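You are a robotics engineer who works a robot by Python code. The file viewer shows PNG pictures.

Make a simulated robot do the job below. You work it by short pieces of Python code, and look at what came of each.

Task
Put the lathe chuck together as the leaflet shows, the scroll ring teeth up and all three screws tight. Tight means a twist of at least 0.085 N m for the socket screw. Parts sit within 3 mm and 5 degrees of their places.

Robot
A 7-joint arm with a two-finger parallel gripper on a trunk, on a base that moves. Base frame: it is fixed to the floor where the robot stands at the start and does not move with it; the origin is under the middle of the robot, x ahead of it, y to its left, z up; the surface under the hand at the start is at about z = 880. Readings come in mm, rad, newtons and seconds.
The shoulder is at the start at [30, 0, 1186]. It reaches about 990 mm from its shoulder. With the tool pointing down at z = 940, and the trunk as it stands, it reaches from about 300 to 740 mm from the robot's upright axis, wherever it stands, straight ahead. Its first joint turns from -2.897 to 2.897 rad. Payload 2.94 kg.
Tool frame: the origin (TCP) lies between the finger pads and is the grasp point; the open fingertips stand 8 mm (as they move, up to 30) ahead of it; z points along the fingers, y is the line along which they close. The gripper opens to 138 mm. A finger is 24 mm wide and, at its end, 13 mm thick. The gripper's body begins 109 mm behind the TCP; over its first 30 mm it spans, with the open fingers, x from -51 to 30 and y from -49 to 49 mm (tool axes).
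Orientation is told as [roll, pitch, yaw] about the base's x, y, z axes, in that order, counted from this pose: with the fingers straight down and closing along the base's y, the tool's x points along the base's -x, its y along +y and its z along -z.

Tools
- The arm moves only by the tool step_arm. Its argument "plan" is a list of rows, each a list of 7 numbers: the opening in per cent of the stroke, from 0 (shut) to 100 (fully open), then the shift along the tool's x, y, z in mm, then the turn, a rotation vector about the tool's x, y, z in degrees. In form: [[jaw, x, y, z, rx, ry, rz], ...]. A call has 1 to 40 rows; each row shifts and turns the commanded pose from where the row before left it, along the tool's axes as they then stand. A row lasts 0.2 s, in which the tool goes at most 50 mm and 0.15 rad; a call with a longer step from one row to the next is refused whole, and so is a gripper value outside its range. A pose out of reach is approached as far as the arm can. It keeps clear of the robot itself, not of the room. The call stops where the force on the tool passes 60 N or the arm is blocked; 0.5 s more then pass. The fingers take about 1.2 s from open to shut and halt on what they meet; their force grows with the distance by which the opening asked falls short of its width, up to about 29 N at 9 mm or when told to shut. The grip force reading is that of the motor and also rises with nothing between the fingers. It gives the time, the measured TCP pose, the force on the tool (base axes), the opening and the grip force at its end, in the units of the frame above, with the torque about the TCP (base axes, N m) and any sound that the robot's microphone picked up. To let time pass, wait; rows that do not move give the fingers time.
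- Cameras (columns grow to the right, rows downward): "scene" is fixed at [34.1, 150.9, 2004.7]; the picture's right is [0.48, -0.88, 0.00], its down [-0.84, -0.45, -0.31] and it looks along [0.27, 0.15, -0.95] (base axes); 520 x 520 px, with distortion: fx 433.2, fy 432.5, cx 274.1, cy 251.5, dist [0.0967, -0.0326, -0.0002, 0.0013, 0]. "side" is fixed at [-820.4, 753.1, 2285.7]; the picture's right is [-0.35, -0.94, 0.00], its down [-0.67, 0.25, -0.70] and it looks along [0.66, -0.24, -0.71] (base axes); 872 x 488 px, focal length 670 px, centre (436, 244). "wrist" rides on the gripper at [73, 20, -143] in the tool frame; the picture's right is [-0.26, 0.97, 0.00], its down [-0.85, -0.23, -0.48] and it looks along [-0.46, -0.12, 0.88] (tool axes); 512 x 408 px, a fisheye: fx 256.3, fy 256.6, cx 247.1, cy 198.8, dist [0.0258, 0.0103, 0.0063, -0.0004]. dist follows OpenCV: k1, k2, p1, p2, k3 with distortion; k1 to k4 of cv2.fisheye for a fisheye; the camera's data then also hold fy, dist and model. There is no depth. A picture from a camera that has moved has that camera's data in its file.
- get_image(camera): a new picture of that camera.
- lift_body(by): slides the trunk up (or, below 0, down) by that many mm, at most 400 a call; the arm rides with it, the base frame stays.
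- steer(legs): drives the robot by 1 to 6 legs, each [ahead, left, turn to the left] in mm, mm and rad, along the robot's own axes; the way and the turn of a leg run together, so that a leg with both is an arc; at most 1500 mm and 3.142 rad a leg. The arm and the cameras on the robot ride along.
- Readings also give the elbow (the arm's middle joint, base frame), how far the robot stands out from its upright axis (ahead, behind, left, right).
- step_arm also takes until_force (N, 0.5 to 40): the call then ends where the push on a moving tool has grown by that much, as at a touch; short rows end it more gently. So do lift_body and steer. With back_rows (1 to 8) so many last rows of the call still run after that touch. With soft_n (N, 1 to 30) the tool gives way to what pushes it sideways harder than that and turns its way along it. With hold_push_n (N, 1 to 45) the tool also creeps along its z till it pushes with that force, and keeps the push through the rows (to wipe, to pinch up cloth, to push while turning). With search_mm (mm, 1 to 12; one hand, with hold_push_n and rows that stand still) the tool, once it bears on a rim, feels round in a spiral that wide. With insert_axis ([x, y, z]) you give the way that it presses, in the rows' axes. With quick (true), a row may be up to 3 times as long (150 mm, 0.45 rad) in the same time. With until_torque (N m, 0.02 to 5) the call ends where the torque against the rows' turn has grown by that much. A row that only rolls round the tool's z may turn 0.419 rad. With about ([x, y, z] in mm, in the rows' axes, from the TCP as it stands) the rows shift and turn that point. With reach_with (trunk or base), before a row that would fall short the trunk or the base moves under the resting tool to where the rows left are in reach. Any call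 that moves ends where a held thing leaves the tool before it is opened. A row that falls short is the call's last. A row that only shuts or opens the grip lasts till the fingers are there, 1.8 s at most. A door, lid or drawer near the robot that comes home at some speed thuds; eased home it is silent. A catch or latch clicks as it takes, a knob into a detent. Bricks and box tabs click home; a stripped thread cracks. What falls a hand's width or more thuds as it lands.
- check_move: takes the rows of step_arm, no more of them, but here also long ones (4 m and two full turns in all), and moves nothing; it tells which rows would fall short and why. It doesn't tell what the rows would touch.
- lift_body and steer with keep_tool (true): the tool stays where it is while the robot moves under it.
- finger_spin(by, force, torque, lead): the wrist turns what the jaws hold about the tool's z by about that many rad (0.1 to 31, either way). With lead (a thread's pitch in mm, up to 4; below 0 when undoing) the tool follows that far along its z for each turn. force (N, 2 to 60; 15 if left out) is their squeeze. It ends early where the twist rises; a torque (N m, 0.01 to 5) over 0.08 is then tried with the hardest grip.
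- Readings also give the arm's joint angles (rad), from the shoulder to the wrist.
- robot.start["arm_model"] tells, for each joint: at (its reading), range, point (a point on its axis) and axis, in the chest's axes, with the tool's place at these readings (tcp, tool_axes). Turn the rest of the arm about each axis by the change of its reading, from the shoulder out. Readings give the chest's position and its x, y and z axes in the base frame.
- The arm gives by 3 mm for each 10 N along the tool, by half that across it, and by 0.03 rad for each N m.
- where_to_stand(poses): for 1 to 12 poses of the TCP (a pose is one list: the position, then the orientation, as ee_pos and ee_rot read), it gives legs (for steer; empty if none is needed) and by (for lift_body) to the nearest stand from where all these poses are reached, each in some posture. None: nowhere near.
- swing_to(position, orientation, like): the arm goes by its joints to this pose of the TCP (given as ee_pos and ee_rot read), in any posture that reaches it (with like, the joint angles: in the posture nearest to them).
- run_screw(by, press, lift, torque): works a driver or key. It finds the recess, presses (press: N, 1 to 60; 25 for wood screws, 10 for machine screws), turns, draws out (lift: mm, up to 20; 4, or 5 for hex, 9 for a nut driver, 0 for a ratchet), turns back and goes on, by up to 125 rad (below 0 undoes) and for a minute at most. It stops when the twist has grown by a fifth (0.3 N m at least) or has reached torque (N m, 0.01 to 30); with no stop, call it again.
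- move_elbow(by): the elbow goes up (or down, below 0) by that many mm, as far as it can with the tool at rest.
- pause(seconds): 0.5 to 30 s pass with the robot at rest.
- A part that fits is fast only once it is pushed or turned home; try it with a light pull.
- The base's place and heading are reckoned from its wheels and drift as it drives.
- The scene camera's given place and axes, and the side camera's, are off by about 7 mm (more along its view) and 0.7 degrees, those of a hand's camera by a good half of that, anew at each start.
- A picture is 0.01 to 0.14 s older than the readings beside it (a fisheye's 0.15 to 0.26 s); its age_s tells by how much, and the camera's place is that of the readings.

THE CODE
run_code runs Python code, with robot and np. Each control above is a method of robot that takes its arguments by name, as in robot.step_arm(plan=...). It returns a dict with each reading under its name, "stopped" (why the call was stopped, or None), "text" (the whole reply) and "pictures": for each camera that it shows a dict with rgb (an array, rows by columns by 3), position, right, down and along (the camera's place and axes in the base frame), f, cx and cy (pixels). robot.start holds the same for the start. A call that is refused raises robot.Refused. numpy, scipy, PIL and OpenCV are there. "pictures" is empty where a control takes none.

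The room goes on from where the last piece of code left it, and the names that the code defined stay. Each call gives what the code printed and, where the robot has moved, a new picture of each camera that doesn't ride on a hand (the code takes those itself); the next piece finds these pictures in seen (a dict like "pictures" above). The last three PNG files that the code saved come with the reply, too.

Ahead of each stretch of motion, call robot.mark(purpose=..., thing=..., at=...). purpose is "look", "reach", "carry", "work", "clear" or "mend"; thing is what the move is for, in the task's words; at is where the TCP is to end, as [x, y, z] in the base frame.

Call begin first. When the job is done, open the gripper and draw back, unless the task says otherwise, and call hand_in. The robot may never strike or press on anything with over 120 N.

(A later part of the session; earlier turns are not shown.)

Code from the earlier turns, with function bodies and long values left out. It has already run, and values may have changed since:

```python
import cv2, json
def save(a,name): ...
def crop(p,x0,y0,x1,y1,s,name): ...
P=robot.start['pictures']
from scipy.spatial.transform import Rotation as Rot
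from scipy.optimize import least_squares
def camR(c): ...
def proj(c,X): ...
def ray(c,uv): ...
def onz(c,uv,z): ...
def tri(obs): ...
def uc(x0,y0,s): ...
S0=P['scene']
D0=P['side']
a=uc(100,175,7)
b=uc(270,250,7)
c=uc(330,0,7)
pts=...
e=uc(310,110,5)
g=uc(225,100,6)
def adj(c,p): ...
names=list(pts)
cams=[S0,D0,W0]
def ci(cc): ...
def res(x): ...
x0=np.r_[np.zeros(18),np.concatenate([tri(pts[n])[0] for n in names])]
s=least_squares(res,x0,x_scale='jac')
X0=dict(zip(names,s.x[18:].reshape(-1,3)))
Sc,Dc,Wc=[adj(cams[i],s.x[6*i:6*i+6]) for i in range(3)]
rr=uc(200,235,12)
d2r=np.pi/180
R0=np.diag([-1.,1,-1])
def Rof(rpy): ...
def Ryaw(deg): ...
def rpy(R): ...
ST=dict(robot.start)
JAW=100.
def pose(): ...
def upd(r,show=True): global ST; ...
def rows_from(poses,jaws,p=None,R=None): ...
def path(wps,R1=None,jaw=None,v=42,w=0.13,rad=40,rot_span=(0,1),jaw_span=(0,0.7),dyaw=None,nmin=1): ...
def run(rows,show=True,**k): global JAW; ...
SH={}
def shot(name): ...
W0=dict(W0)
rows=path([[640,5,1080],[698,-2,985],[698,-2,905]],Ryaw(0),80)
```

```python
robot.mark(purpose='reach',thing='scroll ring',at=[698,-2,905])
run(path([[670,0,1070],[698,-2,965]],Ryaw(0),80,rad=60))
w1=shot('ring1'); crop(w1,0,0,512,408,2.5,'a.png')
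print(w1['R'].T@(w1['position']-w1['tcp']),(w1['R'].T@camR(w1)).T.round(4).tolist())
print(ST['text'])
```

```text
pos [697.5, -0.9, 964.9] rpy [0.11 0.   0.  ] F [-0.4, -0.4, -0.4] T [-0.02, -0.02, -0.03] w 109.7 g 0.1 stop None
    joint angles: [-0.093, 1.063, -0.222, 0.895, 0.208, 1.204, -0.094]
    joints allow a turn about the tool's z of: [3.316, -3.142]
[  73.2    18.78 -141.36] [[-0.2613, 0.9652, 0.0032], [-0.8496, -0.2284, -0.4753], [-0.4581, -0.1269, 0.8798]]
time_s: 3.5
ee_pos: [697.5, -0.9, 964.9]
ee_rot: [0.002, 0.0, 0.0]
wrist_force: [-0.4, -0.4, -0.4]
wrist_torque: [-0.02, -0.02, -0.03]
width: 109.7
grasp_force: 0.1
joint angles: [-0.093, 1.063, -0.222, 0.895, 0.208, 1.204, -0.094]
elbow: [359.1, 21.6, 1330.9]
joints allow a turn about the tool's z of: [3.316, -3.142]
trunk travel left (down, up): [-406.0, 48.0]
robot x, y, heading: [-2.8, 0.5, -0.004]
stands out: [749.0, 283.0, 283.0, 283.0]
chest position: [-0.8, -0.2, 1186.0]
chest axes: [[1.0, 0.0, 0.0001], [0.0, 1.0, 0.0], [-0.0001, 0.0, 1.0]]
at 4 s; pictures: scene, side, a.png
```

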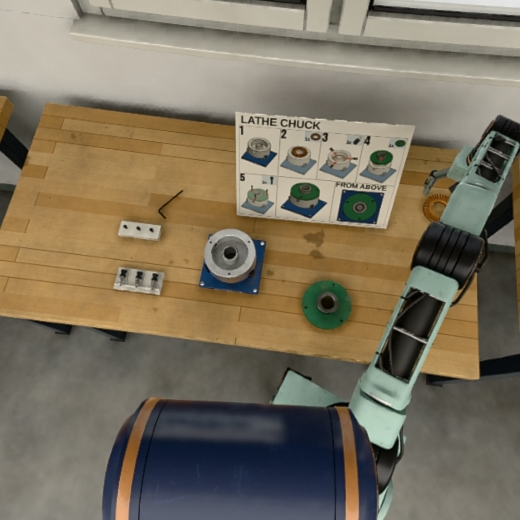

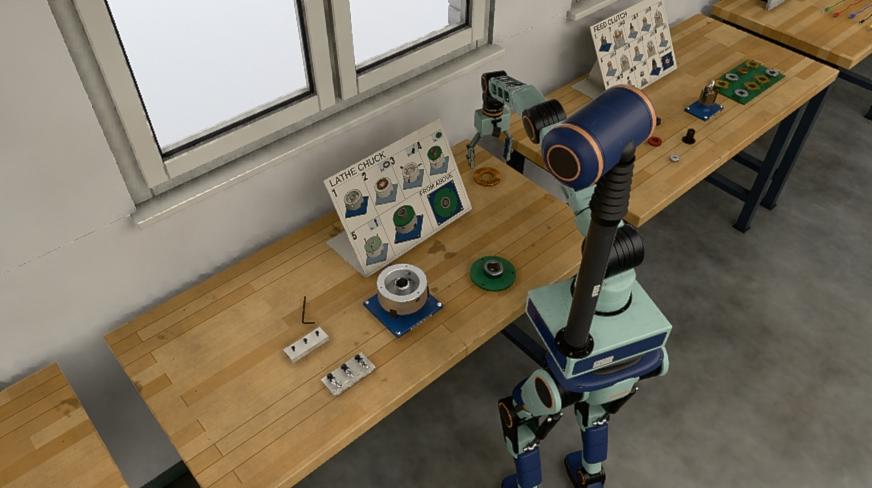

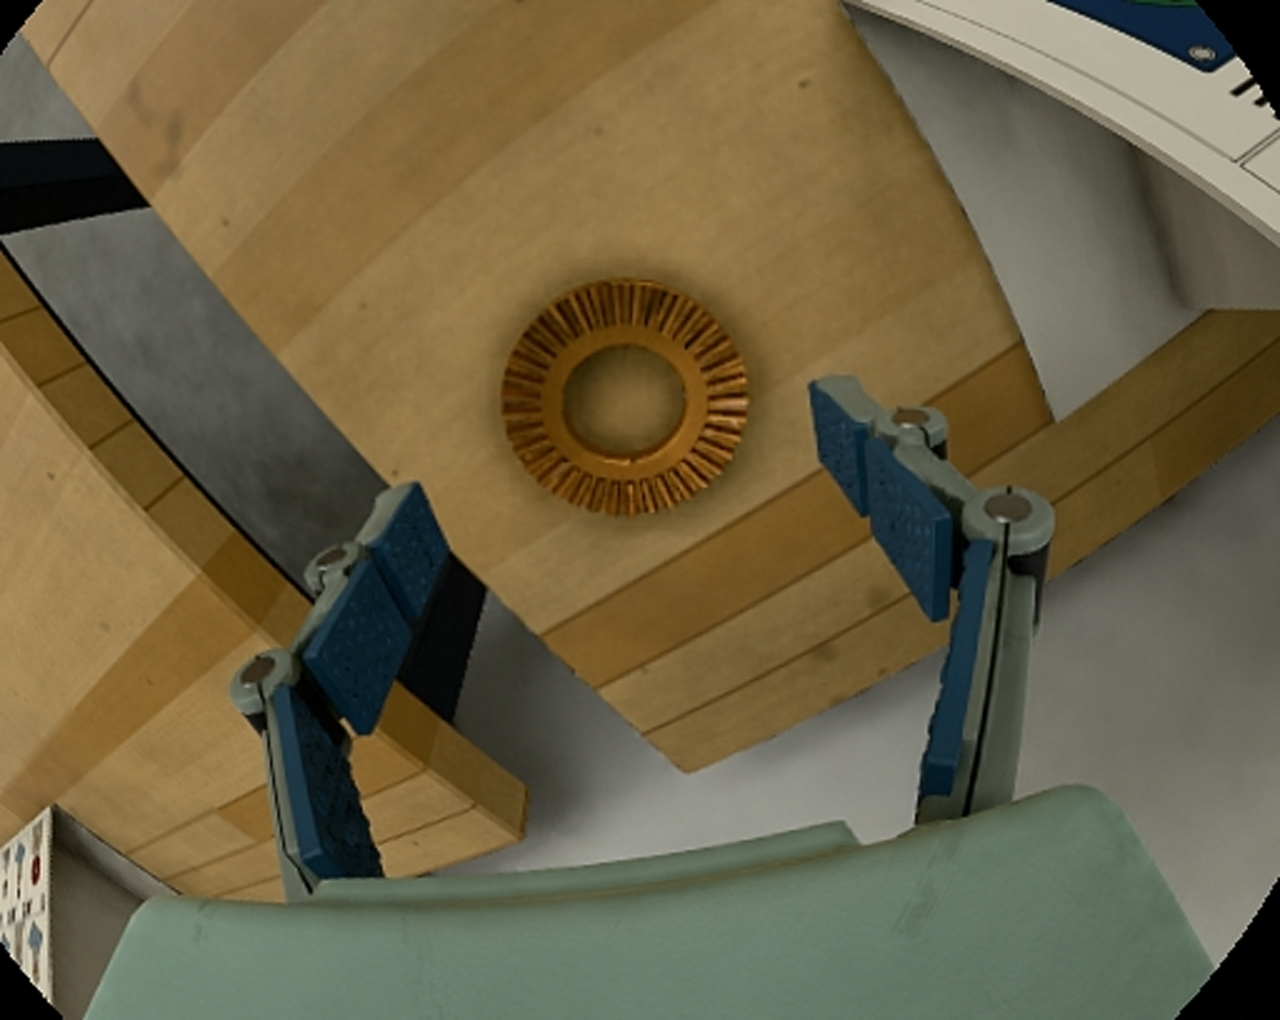

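```python
for i in range(3):
    t=robot.get_image(camera='wrist')['pictures']['wrist']; print(t['position'],t['right'].tolist(),t['along'].tolist(),np.std(t['rgb'].astype(float)-w1['rgb']))
def shot(name,n=6):
    L=[robot.get_image(camera='wrist')['pictures']['wrist'] for i in range(n)]
    c=dict(L[-1]); c['rgb']=np.mean([x['rgb'] for x in L[1:]],0).round().astype(np.uint8)
    c['tcp'],c['R']=pose(); c['w']=ST['width']; c['q']=ST['joint angles']; SH[name]=c; return c
def zoom(p,x0,y0,x1,y1,s,name=None,gam=1.,marks=(),step=10,lines=()):
    a_=p['rgb'][y0:y1,x0:x1].astype(np.float32)/255
    im=cv2.resize(a_,None,fx=s,fy=s,interpolation=cv2.INTER_CUBIC).clip(0,1)**gam
    im=np.ascontiguousarray((im*255).astype(np.uint8))
    T=lambda u,v:(int(round(((u-x0+.5)*s-.5)*16)),int(round(((v-y0+.5)*s-.5)*16)))
    cols=[(255,0,0),(0,255,0),(255,255,0),(0,255,255),(255,0,255)]
    for k,M in enumerate(marks):
        for u,v in np.atleast_2d(M): cv2.circle(im,T(u,v),24,cols[k%5],-1,cv2.LINE_AA,4)
    for k,M in enumerate(lines): cv2.polylines(im,[np.array([T(*q) for q in M])],False,cols[k%5],1,cv2.LINE_AA,4)
    if name: save(im,name)
    return im
w1=shot('ring1')
zoom(w1,85,180,195,305,8,'a.png',.75); zoom(w1,315,135,425,260,8,'b.png',.75); zoom(w1,190,100,310,220,8,'c.png',.75)
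```

```text
[ 624.3   17.6 1106.3] [0.2613, 0.9653, -0.0013] [0.4581, -0.1252, -0.88] 2.244421358750784
[ 624.3   17.6 1106.3] [0.2613, 0.9653, -0.0013] [0.4581, -0.1252, -0.88] 1.8598773490110123
[ 624.3   17.6 1106.3] [0.2613, 0.9653, -0.0013] [0.4581, -0.1252, -0.88] 1.1634581552418477
at 4 s; pictures: a.png, b.png, c.png
```

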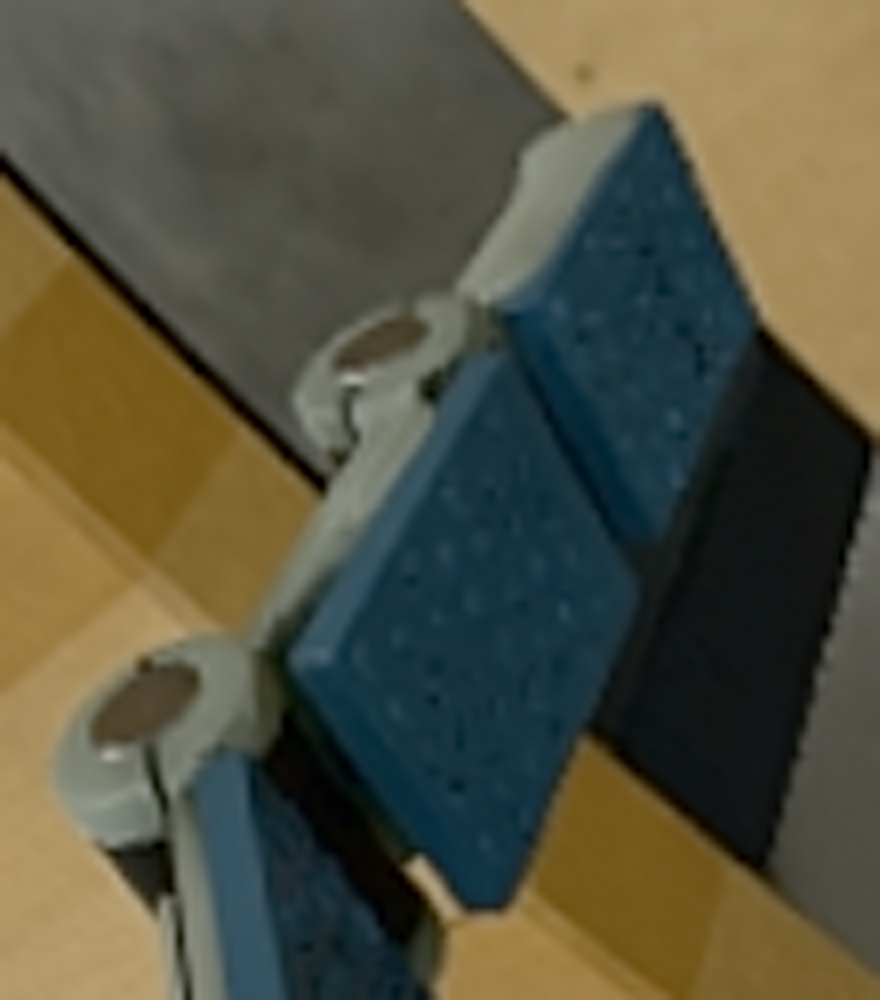

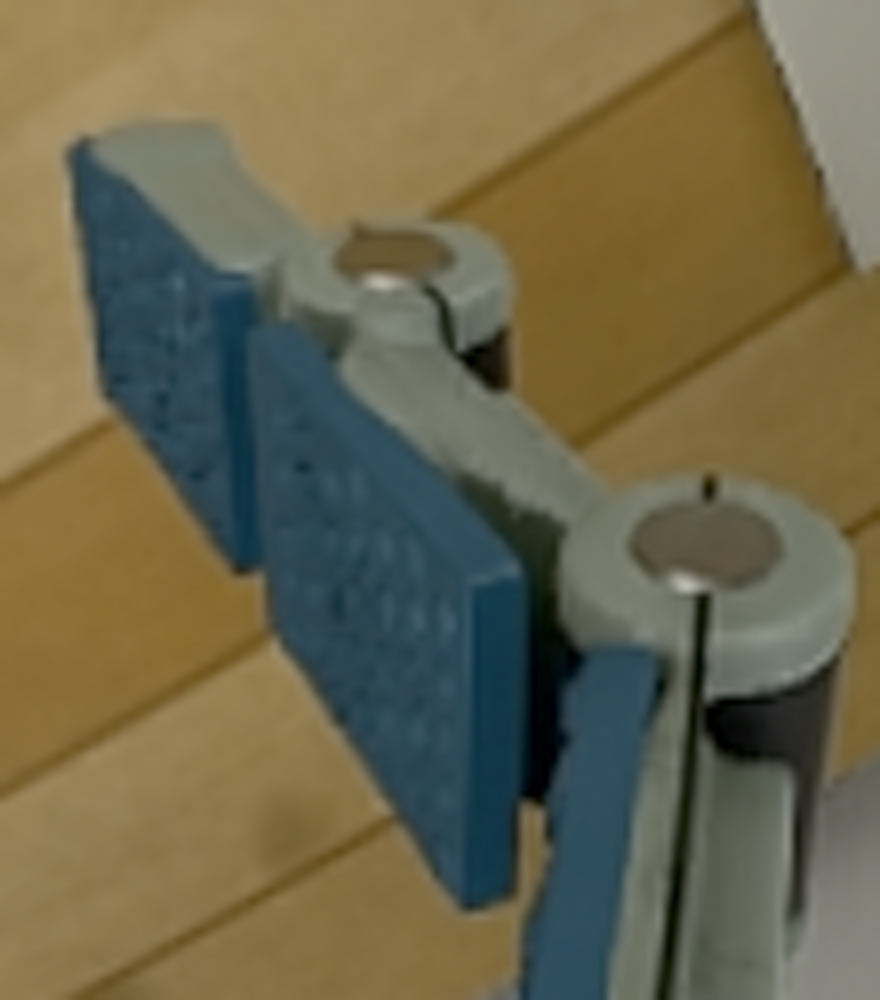

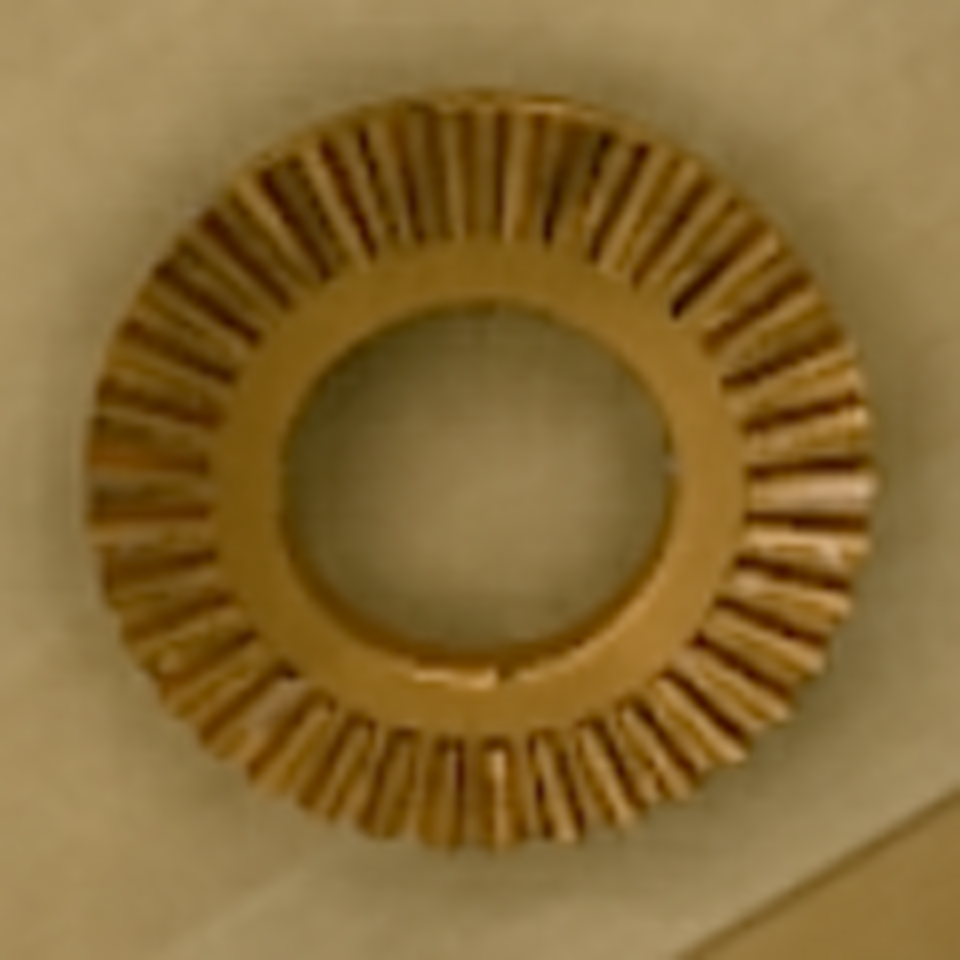

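```python
zoom(W0,55,195,165,320,8,'a.png',.75); zoom(W0,345,140,470,265,8,'b.png',.75)
S1=robot.get_image(camera='scene')['pictures']['scene']; D1=robot.get_image(camera='side')['pictures']['side']
save(np.hstack([zoom(S1,410,160,470,235,10),zoom(D1,455,125,520,200,10)]),'c.png')
```

```text
at 4 s; pictures: a.png, b.png, c.png
```

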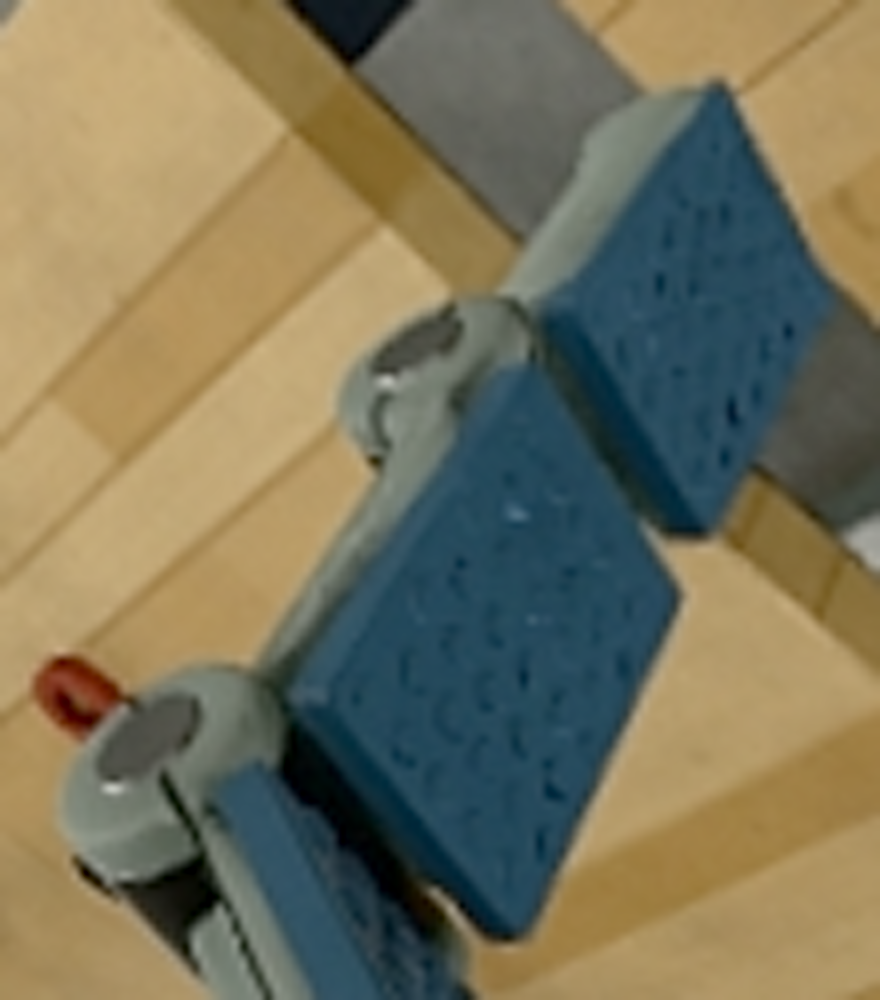

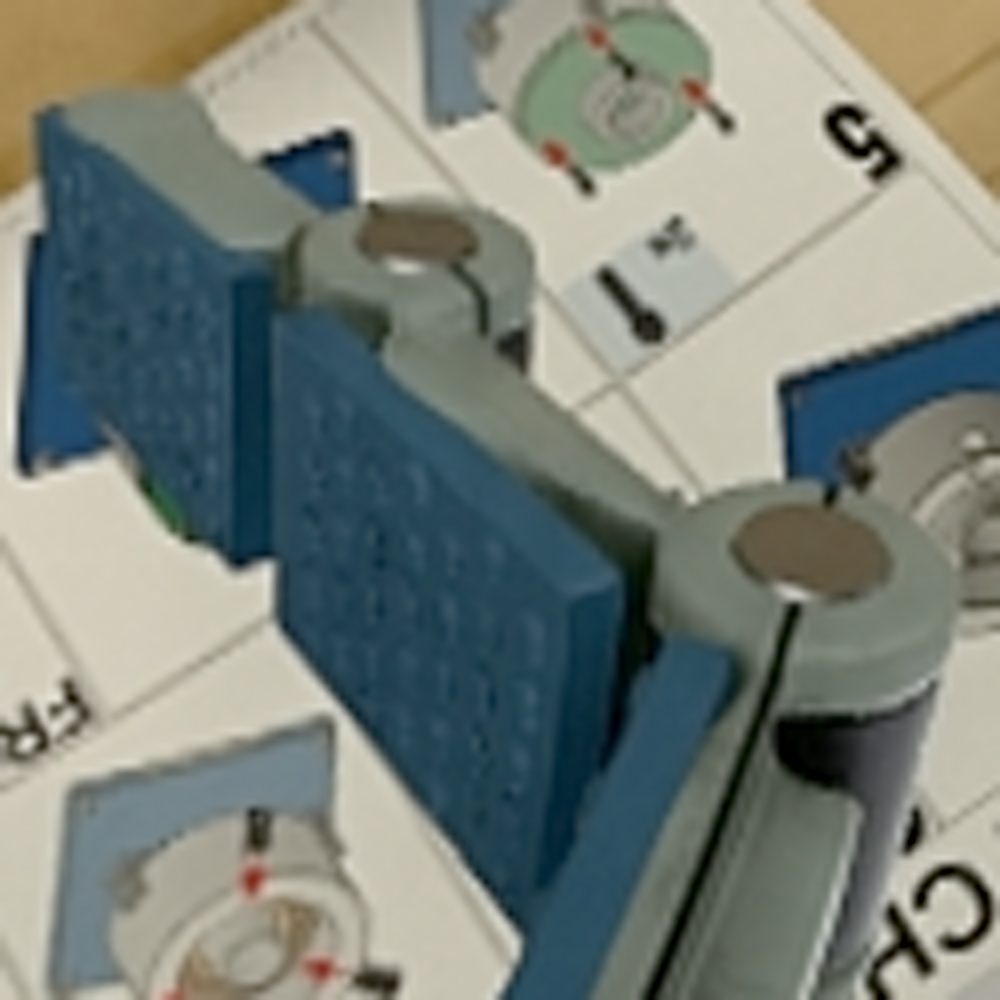

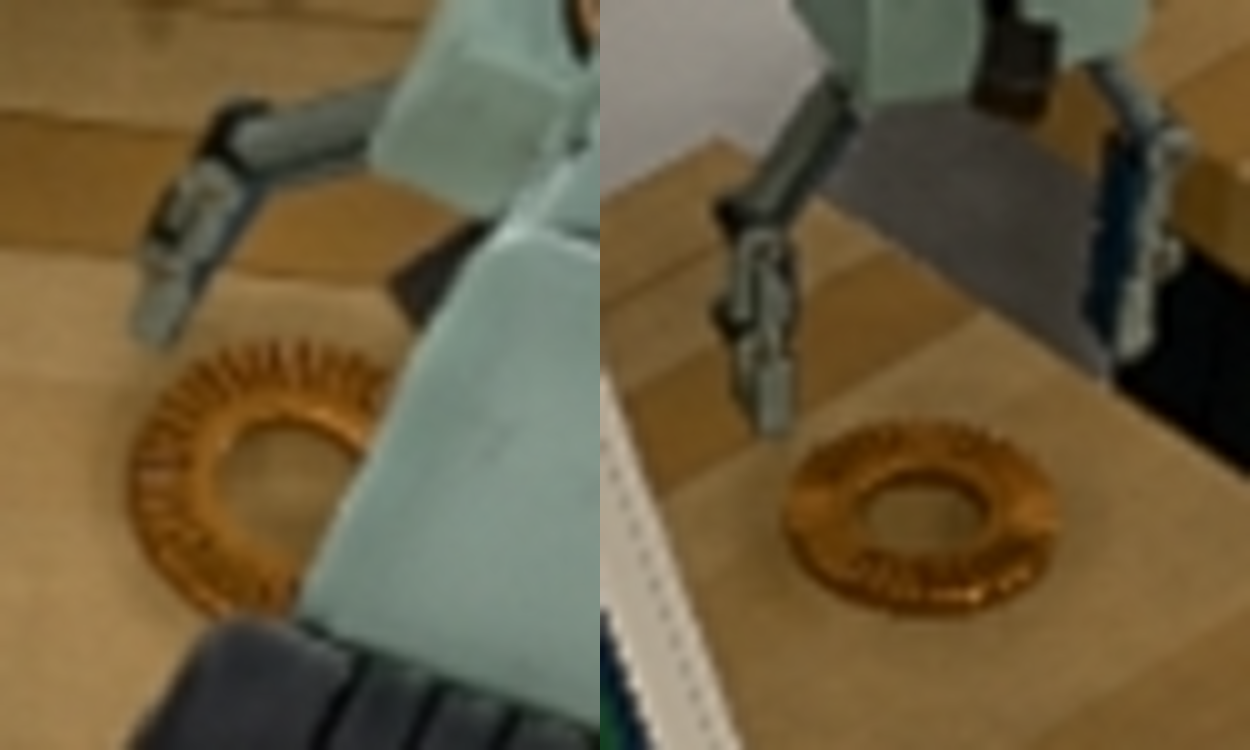

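```python
Rn=Rot.from_matrix([W0['R'].T@camR(W0),w1['R'].T@camR(w1)]).mean().as_matrix()
CT0={k:W0[k] for k in ['f','fy','cx','cy','dist','model']}; CT0['position']=np.array([73.1,19.6,-142.3]); CT0['right'],CT0['down'],CT0['along']=Rn.T
FO=[]
def addf(key,wd,sg,T,d):
    for n,uv in d.items(): FO.append((key,wd,sg,n,T(*uv)))
addf('r',109.7,-1,uc(85,180,8),dict(tn=(657,101),tf=(760,322),dn=(527,312),df=(657,540),mn=(328,660),mf=(502,905),ff=(640,592),p1=(381,344),p2=(146,704)))
addf('r',109.7,1,uc(315,135,8),dict(tn=(67,150),tf=(101,395),dn=(217,287),df=(232,572),mn=(471,582),mf=(461,910),ff=(268,620),p1=(393,256),p2=(707,543)))
addf('s',137.8,-1,uc(55,195,8),dict(tn=(722,79),tf=(835,295),dn=(568,303),df=(712,536),mn=(326,700),mf=(527,936),ff=(683,595),p1=(417,343),p2=(150,738)))
addf('s',137.8,1,uc(345,140,8),dict(tn=(36,113),dn=(235,272),df=(235,565),mn=(568,598),ff=(277,622),p1=(418,238),p2=(811,550)))
def fpt(G,zt,wd,sg,n):
    hw,hm,dz,mz,fz,x1,y1,z1,x2,y2,z2,dy=G
    x,y,z=dict(tn=(hw,0,0),tf=(-hw,0,0),dn=(hw,0,dz),df=(-hw,0,dz),mn=(hm,0,mz),mf=(-hm,0,mz),ff=(-hm,0,fz),p1=(x1,y1,z1),p2=(x2,y2,z2))[n]
    return np.array([x,sg*(wd/2+y+dy),zt+z])
G0=[12,12,-28,-65,-32,13,12,-30,13,12,-68,0]
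def fitF():
    keys=list(dict.fromkeys(o[0] for o in FO))
    def res(x):
        C=adj(CT0,x[:6]); G=x[6:18]; Z=dict(zip(keys,x[18:])); r=[]
        for key,wd,sg,n,uv in FO: r+=list((proj(C,fpt(G,Z[key],wd,sg,n))[0]-uv)/(0.2 if n[0]=='p' else 0.5))
        r+=list(x[:3]/2.5)+list(x[3:6]/0.005)+[(Z['s']-8)/0.6,G[-1]/0.4]
        return np.array(r)
    s=least_squares(res,np.r_[np.zeros(6),G0,[15]*len(keys)],x_scale='jac'); sd=np.sqrt(np.diag(np.linalg.inv(s.jac.T@s.jac)))
    print('cost',s.cost,len(s.fun)); print(s.x[:6]*[1,1,1,57.3,57.3,57.3],sd[:6]*[1,1,1,57.3,57.3,57.3]); print(s.x[6:18],dict(zip(keys,s.x[18:].round(2))))
    return s
sF=fitF(); CT=adj(CT0,sF.x[:6]); HE=sF.x[:6]
def wc(c,src='ee'):
    if src=='cam': return adj(c,HE)
    d=dict(c); d['position']=c['tcp']+c['R']@CT['position']; d['right'],d['down'],d['along']=(c['R']@camR(CT)).T; return d
def circ(Pp):
    Pp=np.array(Pp)[:,:2]; A=np.c_[2*Pp,np.ones(len(Pp))]; x=np.linalg.lstsq(A,(Pp**2).sum(1),rcond=None)[0]; r=np.sqrt(x[2]+x[0]**2+x[1]**2)
    return np.r_[x[:2],r,np.std(np.linalg.norm(Pp-x[:2],axis=1))]
t=uc(190,100,8)
for src in ['ee','cam']:
  C=wc(w1,src)
  for z in [884,886,888]:
    print(src,z,circ([onz(C,t(*q),z) for q in [(280,490),(480,298),(680,490),(470,683),(340,355),(620,352),(335,625),(620,630)]]),circ([onz(C,t(*q),z) for q in [(86,490),(877,490),(480,103),(200,225),(770,228)]]))
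  print('bottom',circ([onz(C,t(*q),880) for q in [(86,470),(875,460),(480,90)]]),onz(C,t(475,652),880))
  print(tri([(C,t(480,490)),(wc(W0,src),rr(462,358))]),tri([(C,t(480,490)),(wc(W0,src),rr(462,358)),(Dc,uc(455,125,10)(323,508)),(Sc,uc(410,160,10)(288,484))]))
  print('corner',tri([(C,uc(0,0,2.5)(688,773)),(wc(W0,src),uc(0,0,2)(503,624))]), 'knot',tri([(C,uc(0,0,2.5)(803,85)),(wc(W0,src),uc(0,0,2)(516,440))]))
```

```text
cost 72.99894573593939 76
[-0.29  0.4   2.87  0.91  0.26  0.01] [0.34 0.47 0.9  0.14 0.12 0.03]
[ 11.49  11.22 -34.12 -74.52 -40.89  12.54  12.42 -37.24  11.85  13.38 -77.26   1.3 ] {'r': np.float64(19.46), 's': np.float64(7.87)}
ee 884 [701.05   0.92  23.04   0.17] [701.92   0.93  45.31   0.3 ]
ee 886 [700.37   1.07  22.83   0.17] [701.23   1.08  44.9    0.3 ]
ee 888 [699.69   1.23  22.62   0.17] [700.54   1.24  44.49   0.29]
bottom [701.24   1.01  45.95   0.  ] [721.08  -5.01 880.  ]
(array([704.33,  -0.05, 871.34]), array([-0.2 , -0.02,  0.56,  0.06])) (array([700.7 ,   0.73, 881.35]), array([-0.26, -0.29,  0.38,  1.56, -0.81,  1.4 ,  0.46,  0.  ]))
corner (array([924.44, -20.36, 870.59]), array([-0.21, -0.79,  0.42,  1.79])) knot (array([601.23,  94.64, 853.08]), array([-2.45, -0.65,  6.36,  1.98]))
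cam 884 [700.49  -0.16  22.94   0.17] [701.36  -0.15  45.12   0.3 ]
cam 886 [699.81  -0.    22.73   0.17] [700.67   0.    44.71   0.29]
cam 888 [699.14   0.15  22.52   0.17] [699.99   0.16  44.3    0.29]
bottom [700.69  -0.08  45.76   0.  ] [720.44  -6.08 880.  ]
(array([704.21,  -0.99, 870.3 ]), array([ 0.06,  0.01, -0.16, -0.02])) (array([700.45,  -0.04, 880.9 ]), array([ 0.15, -0.24, -0.31,  1.58, -0.57,  1.5 ,  0.63,  0.26]))
corner (array([944.27, -24.19, 853.91]), array([-0.18, -0.72,  0.36,  1.56])) knot (array([601.07,  93.92, 851.45]), array([-2.17, -0.58,  5.64,  1.75]))
at 4 s; pictures: none, as the robot has not moved
```

```python
run(path([[700.3,0.6,940],[700.3,0.6,914]],Ryaw(0),75,v=20))
w2=shot('ring2'); zoom(w2,110,110,400,310,4.5,'a.png',.8)
print(w2['R'].T@(w2['position']-w2['tcp']))
```

```text
pos [701.3, -1.5, 915.0] rpy [0.11 0.   0.  ] F [0.3, -0.4, -0.5] T [0.0, -0.01, 0.01] w 103.9 g 0.1 stop None
    joint angles: [-0.087, 1.141, -0.211, 0.885, 0.213, 1.134, -0.094]
    joints allow a turn about the tool's z of: [3.316, -3.142]
[  73.1    20.28 -141.86]
at 5 s; pictures: scene, side, a.png
```

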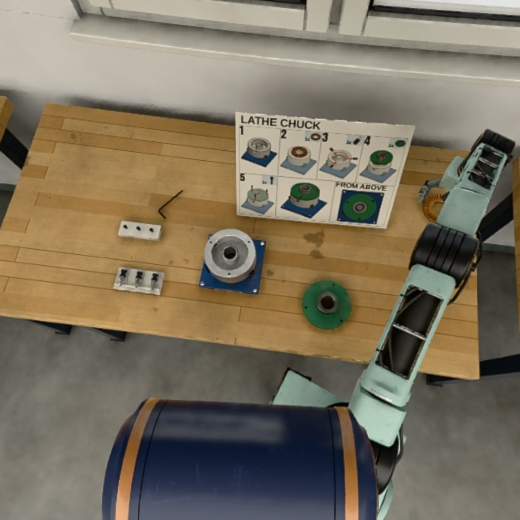

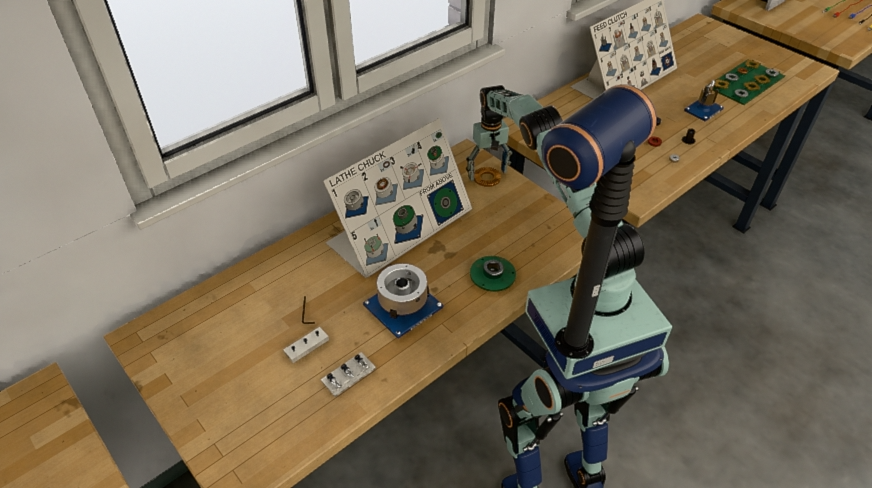

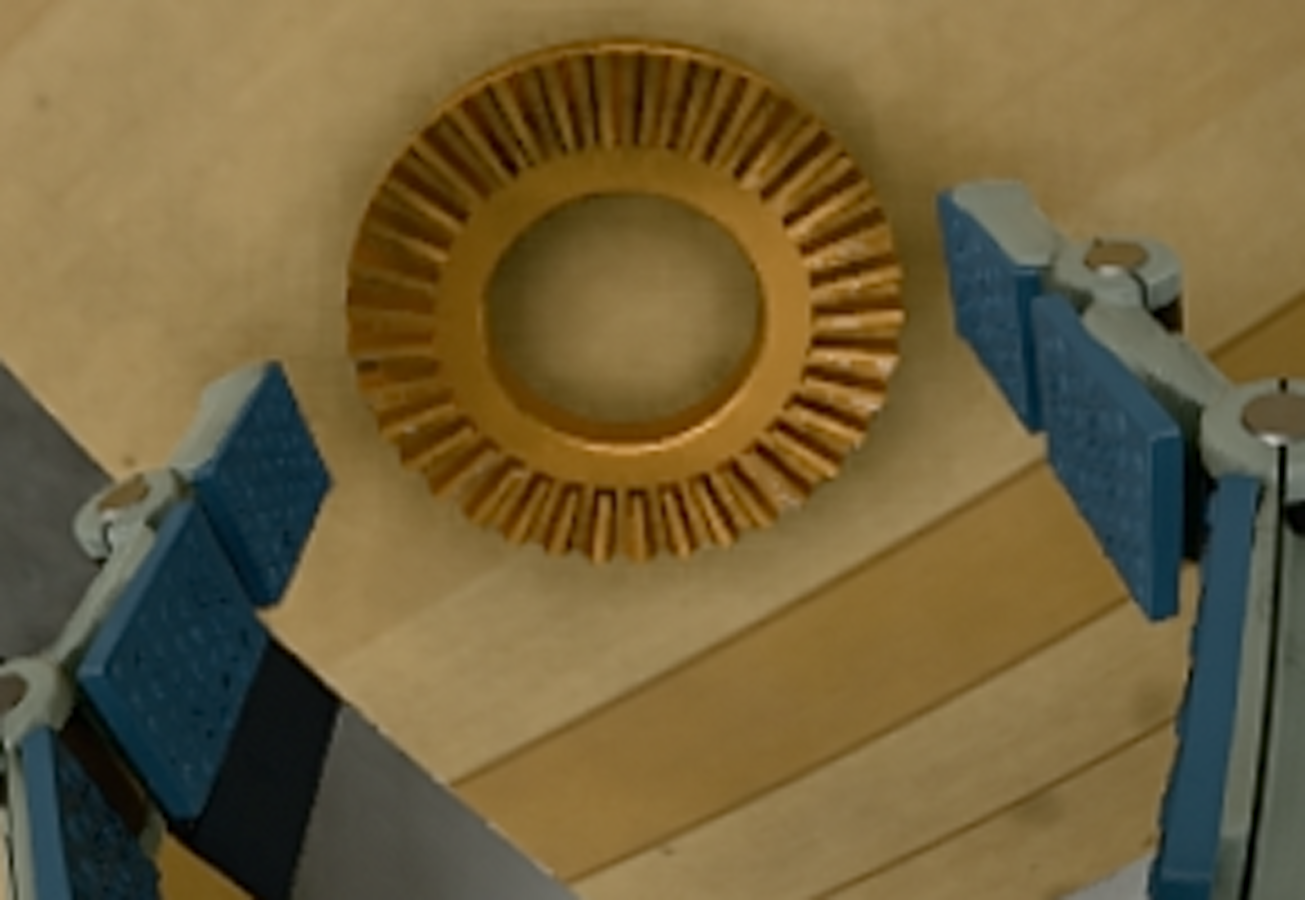

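```python
rows=[[75,0,0.8,3,0,0,0]]*2+[[75,0,0,2,0,0,0]]*2+[[75,0,0,1,0,0,0]]*14
r=run(rows,until_force=3)
w3=shot('ring3'); zoom(w3,110,110,400,310,4.5,'a.png',.8)
print(w3['R'].T@(w3['position']-w3['tcp']))
```

```text
pos [701.0, 1.0, 902.2] rpy [0.11 0.   0.  ] F [0.1, 0.8, 0.8] T [-0.02, -0.02, 0.0] w 103.9 g 0.2 stop stopped in row 11: the force on the tool changed by as much as was asked; the commanded pose now lies on the row's line, as far along as the tool got
    joint angles: [-0.089, 1.161, -0.208, 0.883, 0.213, 1.115, -0.091]
    joints allow a turn about the tool's z of: [3.316, -3.316]
    stopped in row 11: the force on the tool changed by as much as was asked; the commanded pose now lies on the row's line, as far along as the tool got
[  73.3    19.78 -141.26]
at 7 s; pictures: scene, side, a.png
```

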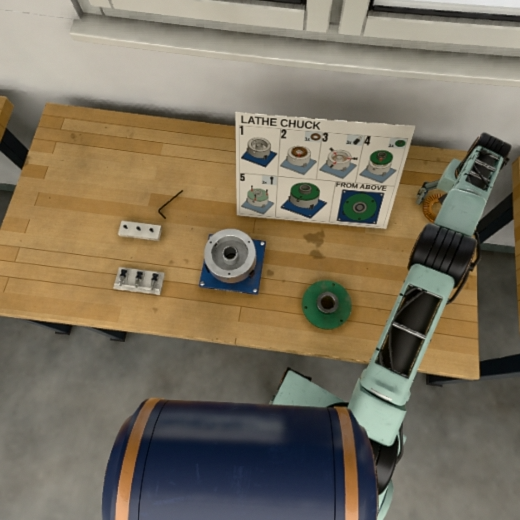

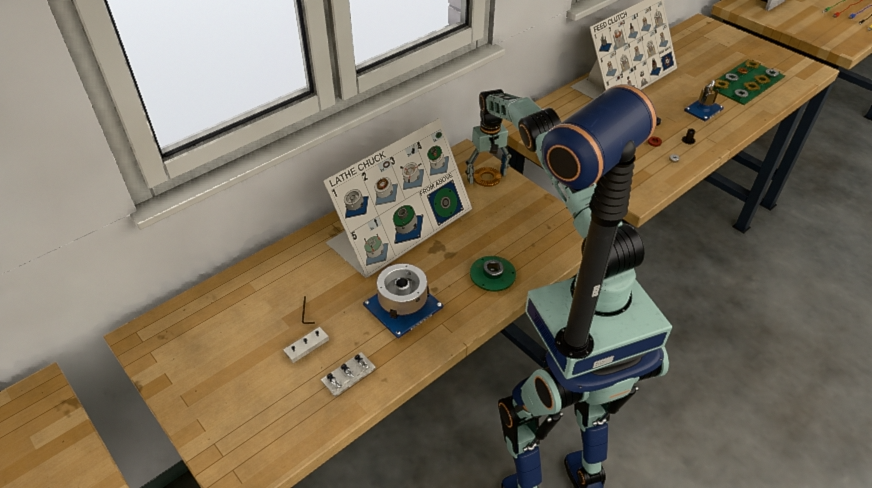

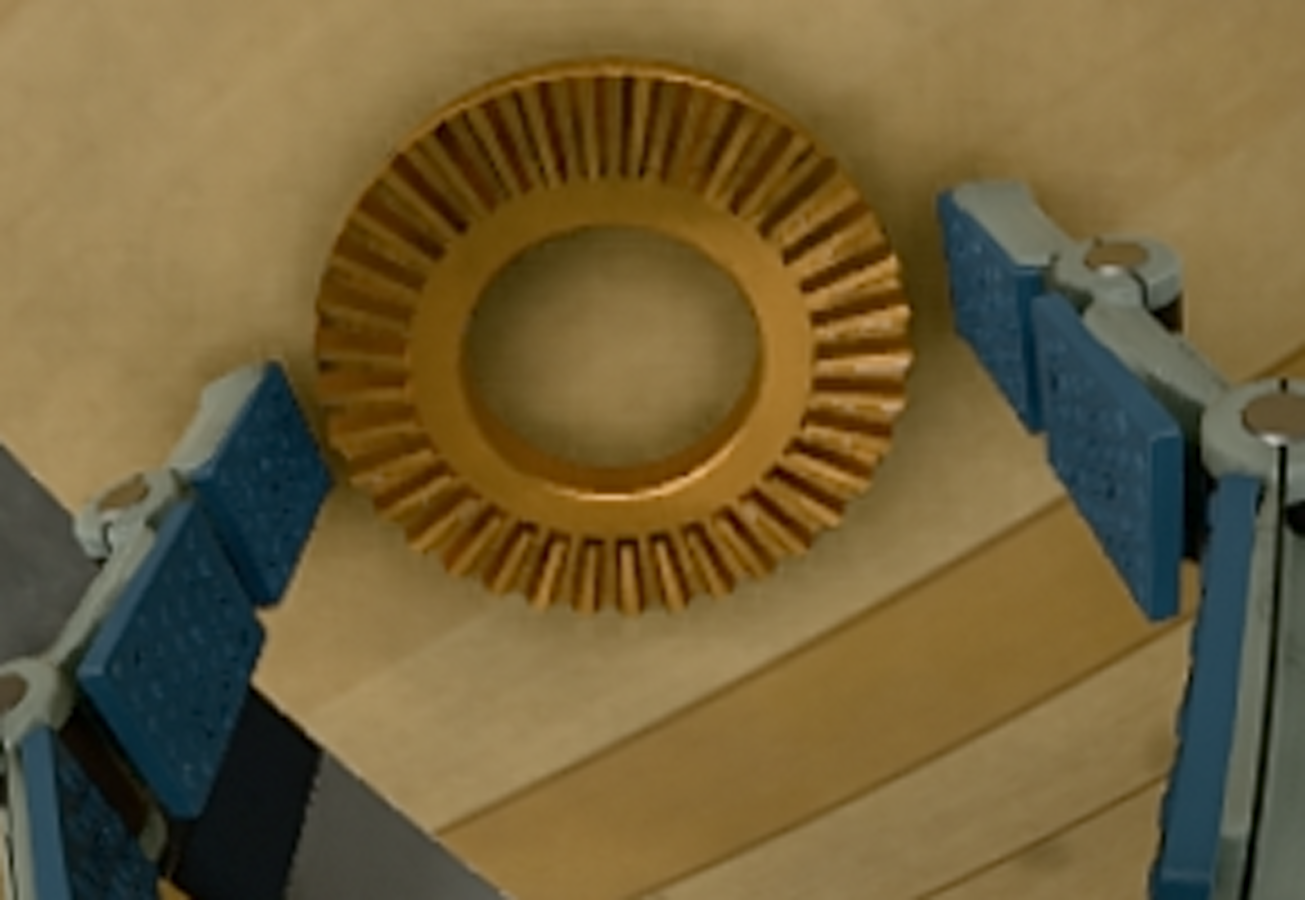

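```python
r=run([[75,0.5,-0.4,-6.3,0,0,0],[75,0,0,0,0,0,0],[0,0,0,0,0,0,0]])
w4=shot('ring4'); zoom(w4,110,110,400,310,4.5,'a.png',.8)
print(w4['R'].T@(w4['position']-w4['tcp']))
```

```text
pos [699.4, 1.5, 908.8] rpy [-0.46 -0.23  0.  ] F [0.8, 1.0, 2.6] T [-0.15, 0.05, 0.04] w 88.4 g 28.3 stop None
    mean force: [-0.13, -0.07, 1.16]
    joint angles: [-0.094, 1.143, -0.213, 0.899, 0.208, 1.114, -0.086]
    joints allow a turn about the tool's z of: [3.316, -3.316]
[  73.23   19.16 -142.35]
at 9 s; pictures: scene, side, a.png
```

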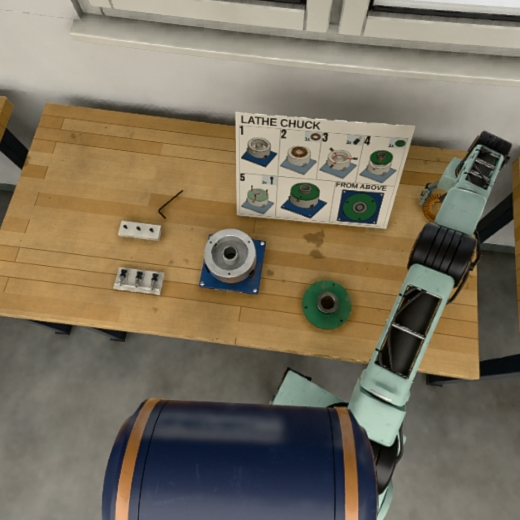

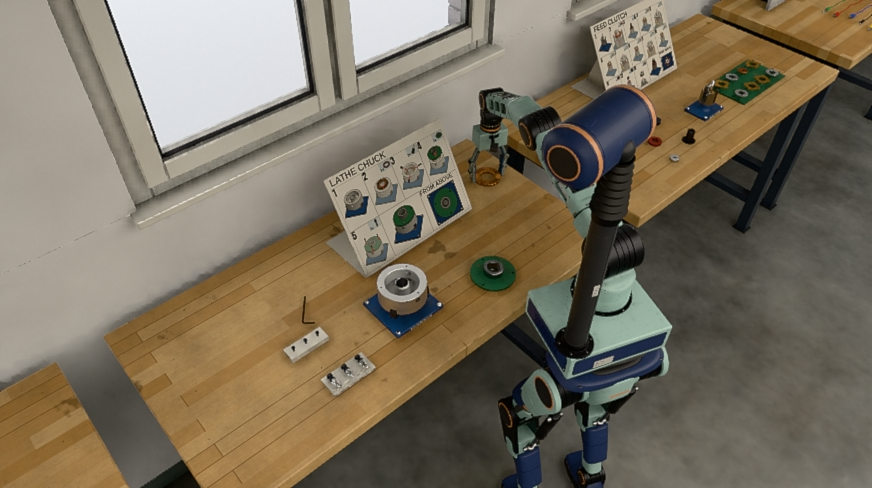

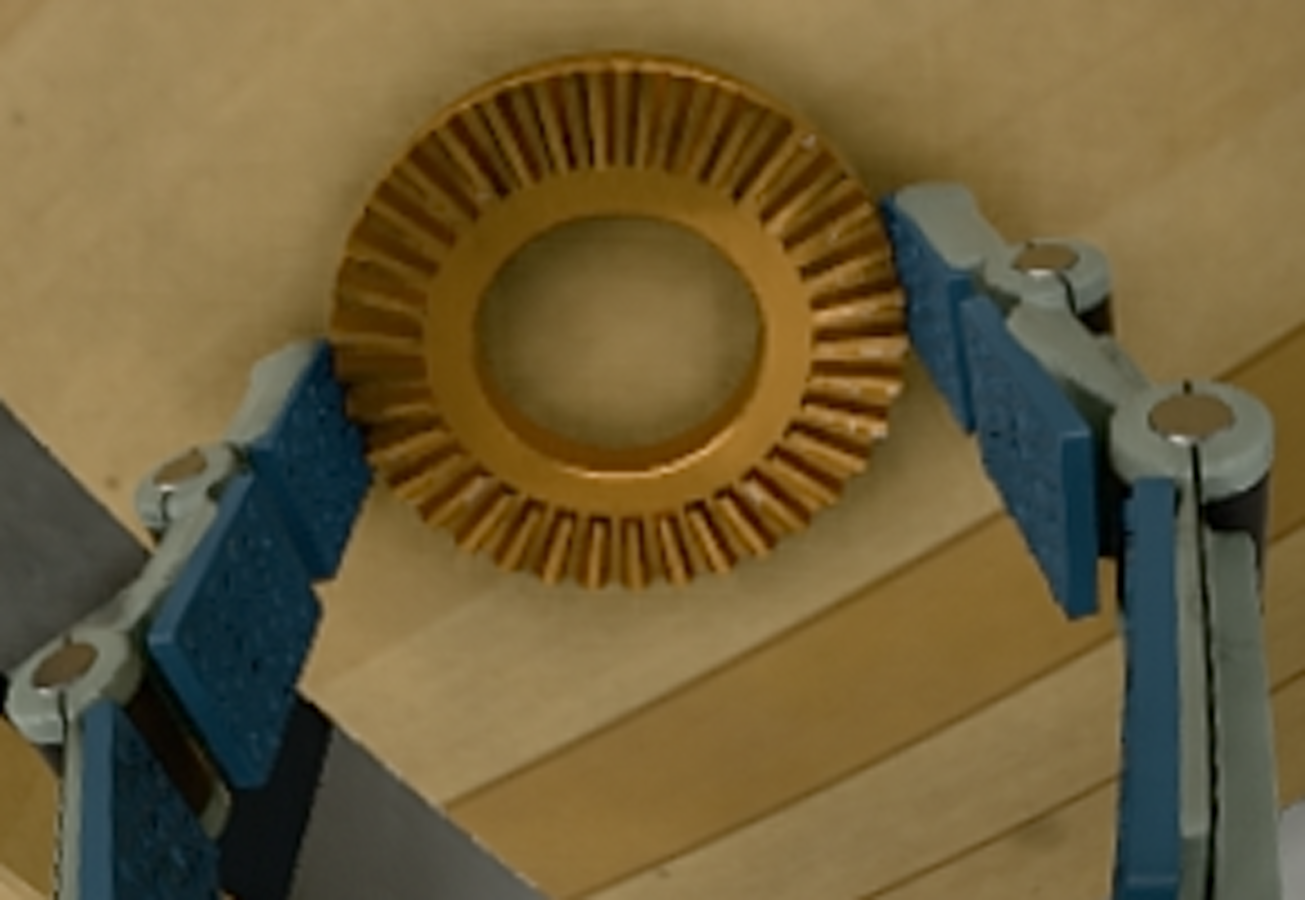

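```python
def meas(): return np.array(ST['ee_pos'],float),Rof(ST['ee_rot'])
CMD=[np.array([700.2,0.7,908.4]),Ryaw(0)]
def pose(): return CMD[0].copy(),CMD[1].copy()
def run(rows,show=True,**k):
    global JAW
    p,R=pose(); tr=[(p,R)]
    for w_ in rows:
        p=p+R@np.array(w_[1:4]); R=R@Rot.from_rotvec(np.array(w_[4:7])*d2r).as_matrix(); tr.append((p,R))
    r=robot.step_arm(plan=rows,**k); JAW=rows[-1][0]; upd(r,show)
    if r['stopped'] or 'hold_push_n' in k or 'soft_n' in k:
        m,M=meas(); i=np.argmin([np.linalg.norm(q-m)+200*Rot.from_matrix(Q.T@M).magnitude() for q,Q in tr]); CMD[:]=[m,tr[i][1]]
    else: CMD[:]=[p,R]
    if show: print('    cmd',CMD[0],rpy(CMD[1])/d2r)
    return r
def shot(name,n=6):
    L=[robot.get_image(camera='wrist')['pictures']['wrist'] for i in range(n)]
    c=dict(L[-1]); c['rgb']=np.mean([x['rgb'] for x in L[1:]],0).round().astype(np.uint8)
    c['tcp'],c['R']=meas(); c['cmd']=pose(); c['w']=ST['width']; c['q']=ST['joint angles']; SH[name]=c; return c
robot.mark(purpose='carry',thing='scroll ring',at=[284,427,1005])
run(path([[700,1,1000],[530,35,1080],[434,147,1080]],Ryaw(21),0,v=36,rad=60,rot_span=(.3,1)))
w5=shot('ring5'); zoom(w5,0,0,512,408,2.5,'a.png',.8)
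```

```text
pos [434.8, 148.7, 1077.2] rpy [-0.4   0.17 21.26] F [-0.4, 0.4, -3.9] T [-0.03, -0.02, 0.03] w 88.4 g 28.5 stop None
    joint angles: [-0.442, 0.262, -0.099, 1.929, 0.021, 0.953, -0.035]
    joints allow a turn about the tool's z of: [4.014, -3.142]
    cmd [ 434.  147. 1080.] [ 0.  0. 21.]
at 12 s; pictures: scene, side, a.png
```

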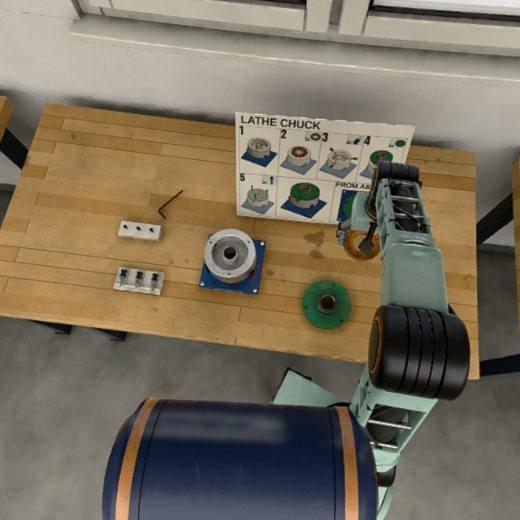

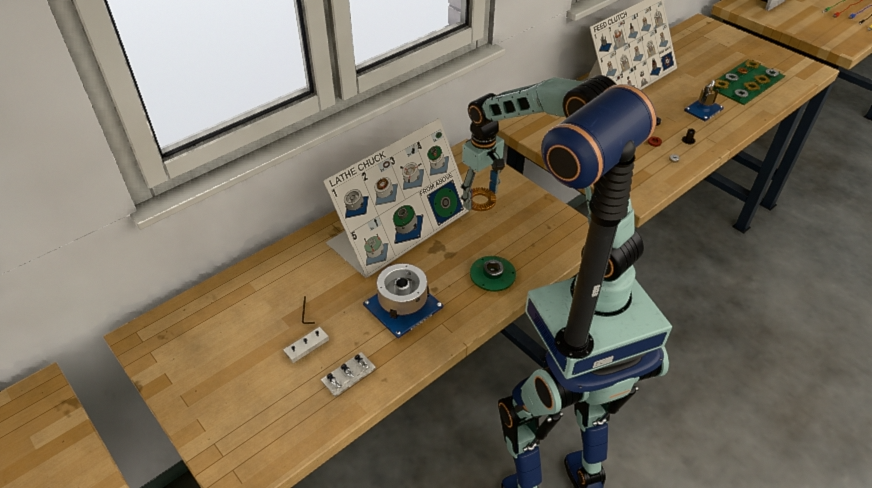

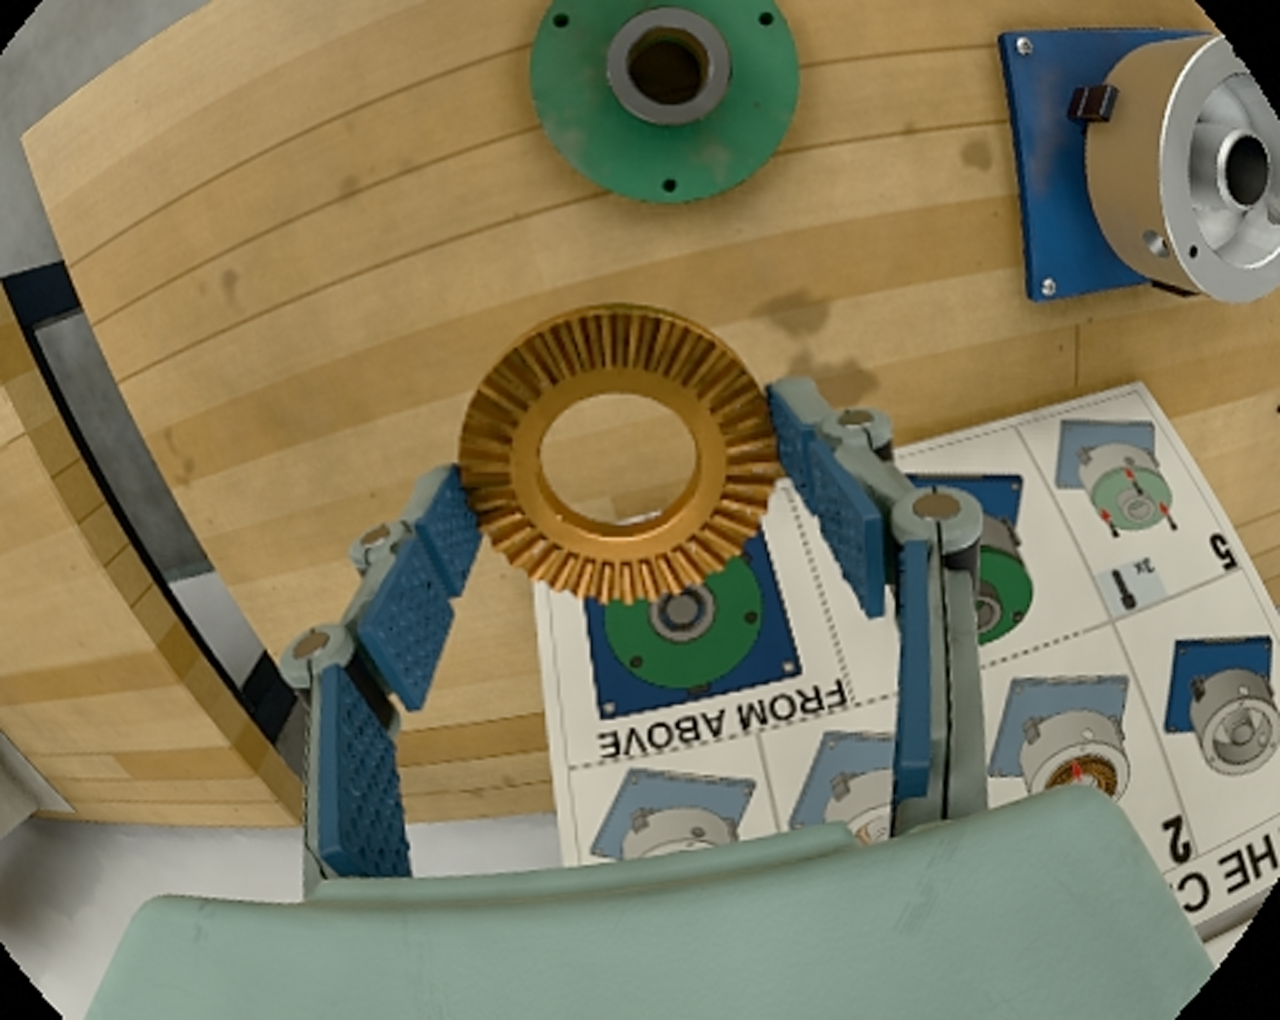

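```python
r=upd(robot.steer(legs=[[-153,278,0]])); print(r['text'])
w6=shot('ring6'); zoom(w6,0,0,512,408,2.5,'a.png',.8)
zoom(w5,390,0,512,130,8,'b.png',.8)
```

```text
pos [280.6, 427.2, 1076.5] rpy [-0.4   0.17 21.26] F [0.4, 0.8, -3.5] T [0.01, 0.0, -0.03] w 88.4 g 28.3 stop None
    joint angles: [-0.44, 0.262, -0.099, 1.929, 0.023, 0.953, -0.037]
time_s: 15.4
ee_pos: [280.6, 427.2, 1076.5]
ee_rot: [-0.007, 0.003, 0.371]
wrist_force: [0.4, 0.8, -3.5]
wrist_torque: [0.01, 0.0, -0.03]
width: 88.4
grasp_force: 28.3
joint angles: [-0.44, 0.262, -0.099, 1.929, 0.023, 0.953, -0.037]
elbow: [-6.2, 331.9, 1523.6]
trunk travel left (down, up): [-406.0, 48.0]
robot x, y, heading: [-151.3, 280.5, 0.004]
stands out: [488.0, 283.0, 283.0, 283.0]
chest position: [-153.2, 278.6, 1185.3]
chest axes: [[1.0, 0.0005, -0.0005], [-0.0005, 1.0, 0.0001], [0.0005, -0.0001, 1.0]]
at 15 s; pictures: scene, side, a.png, b.png
```

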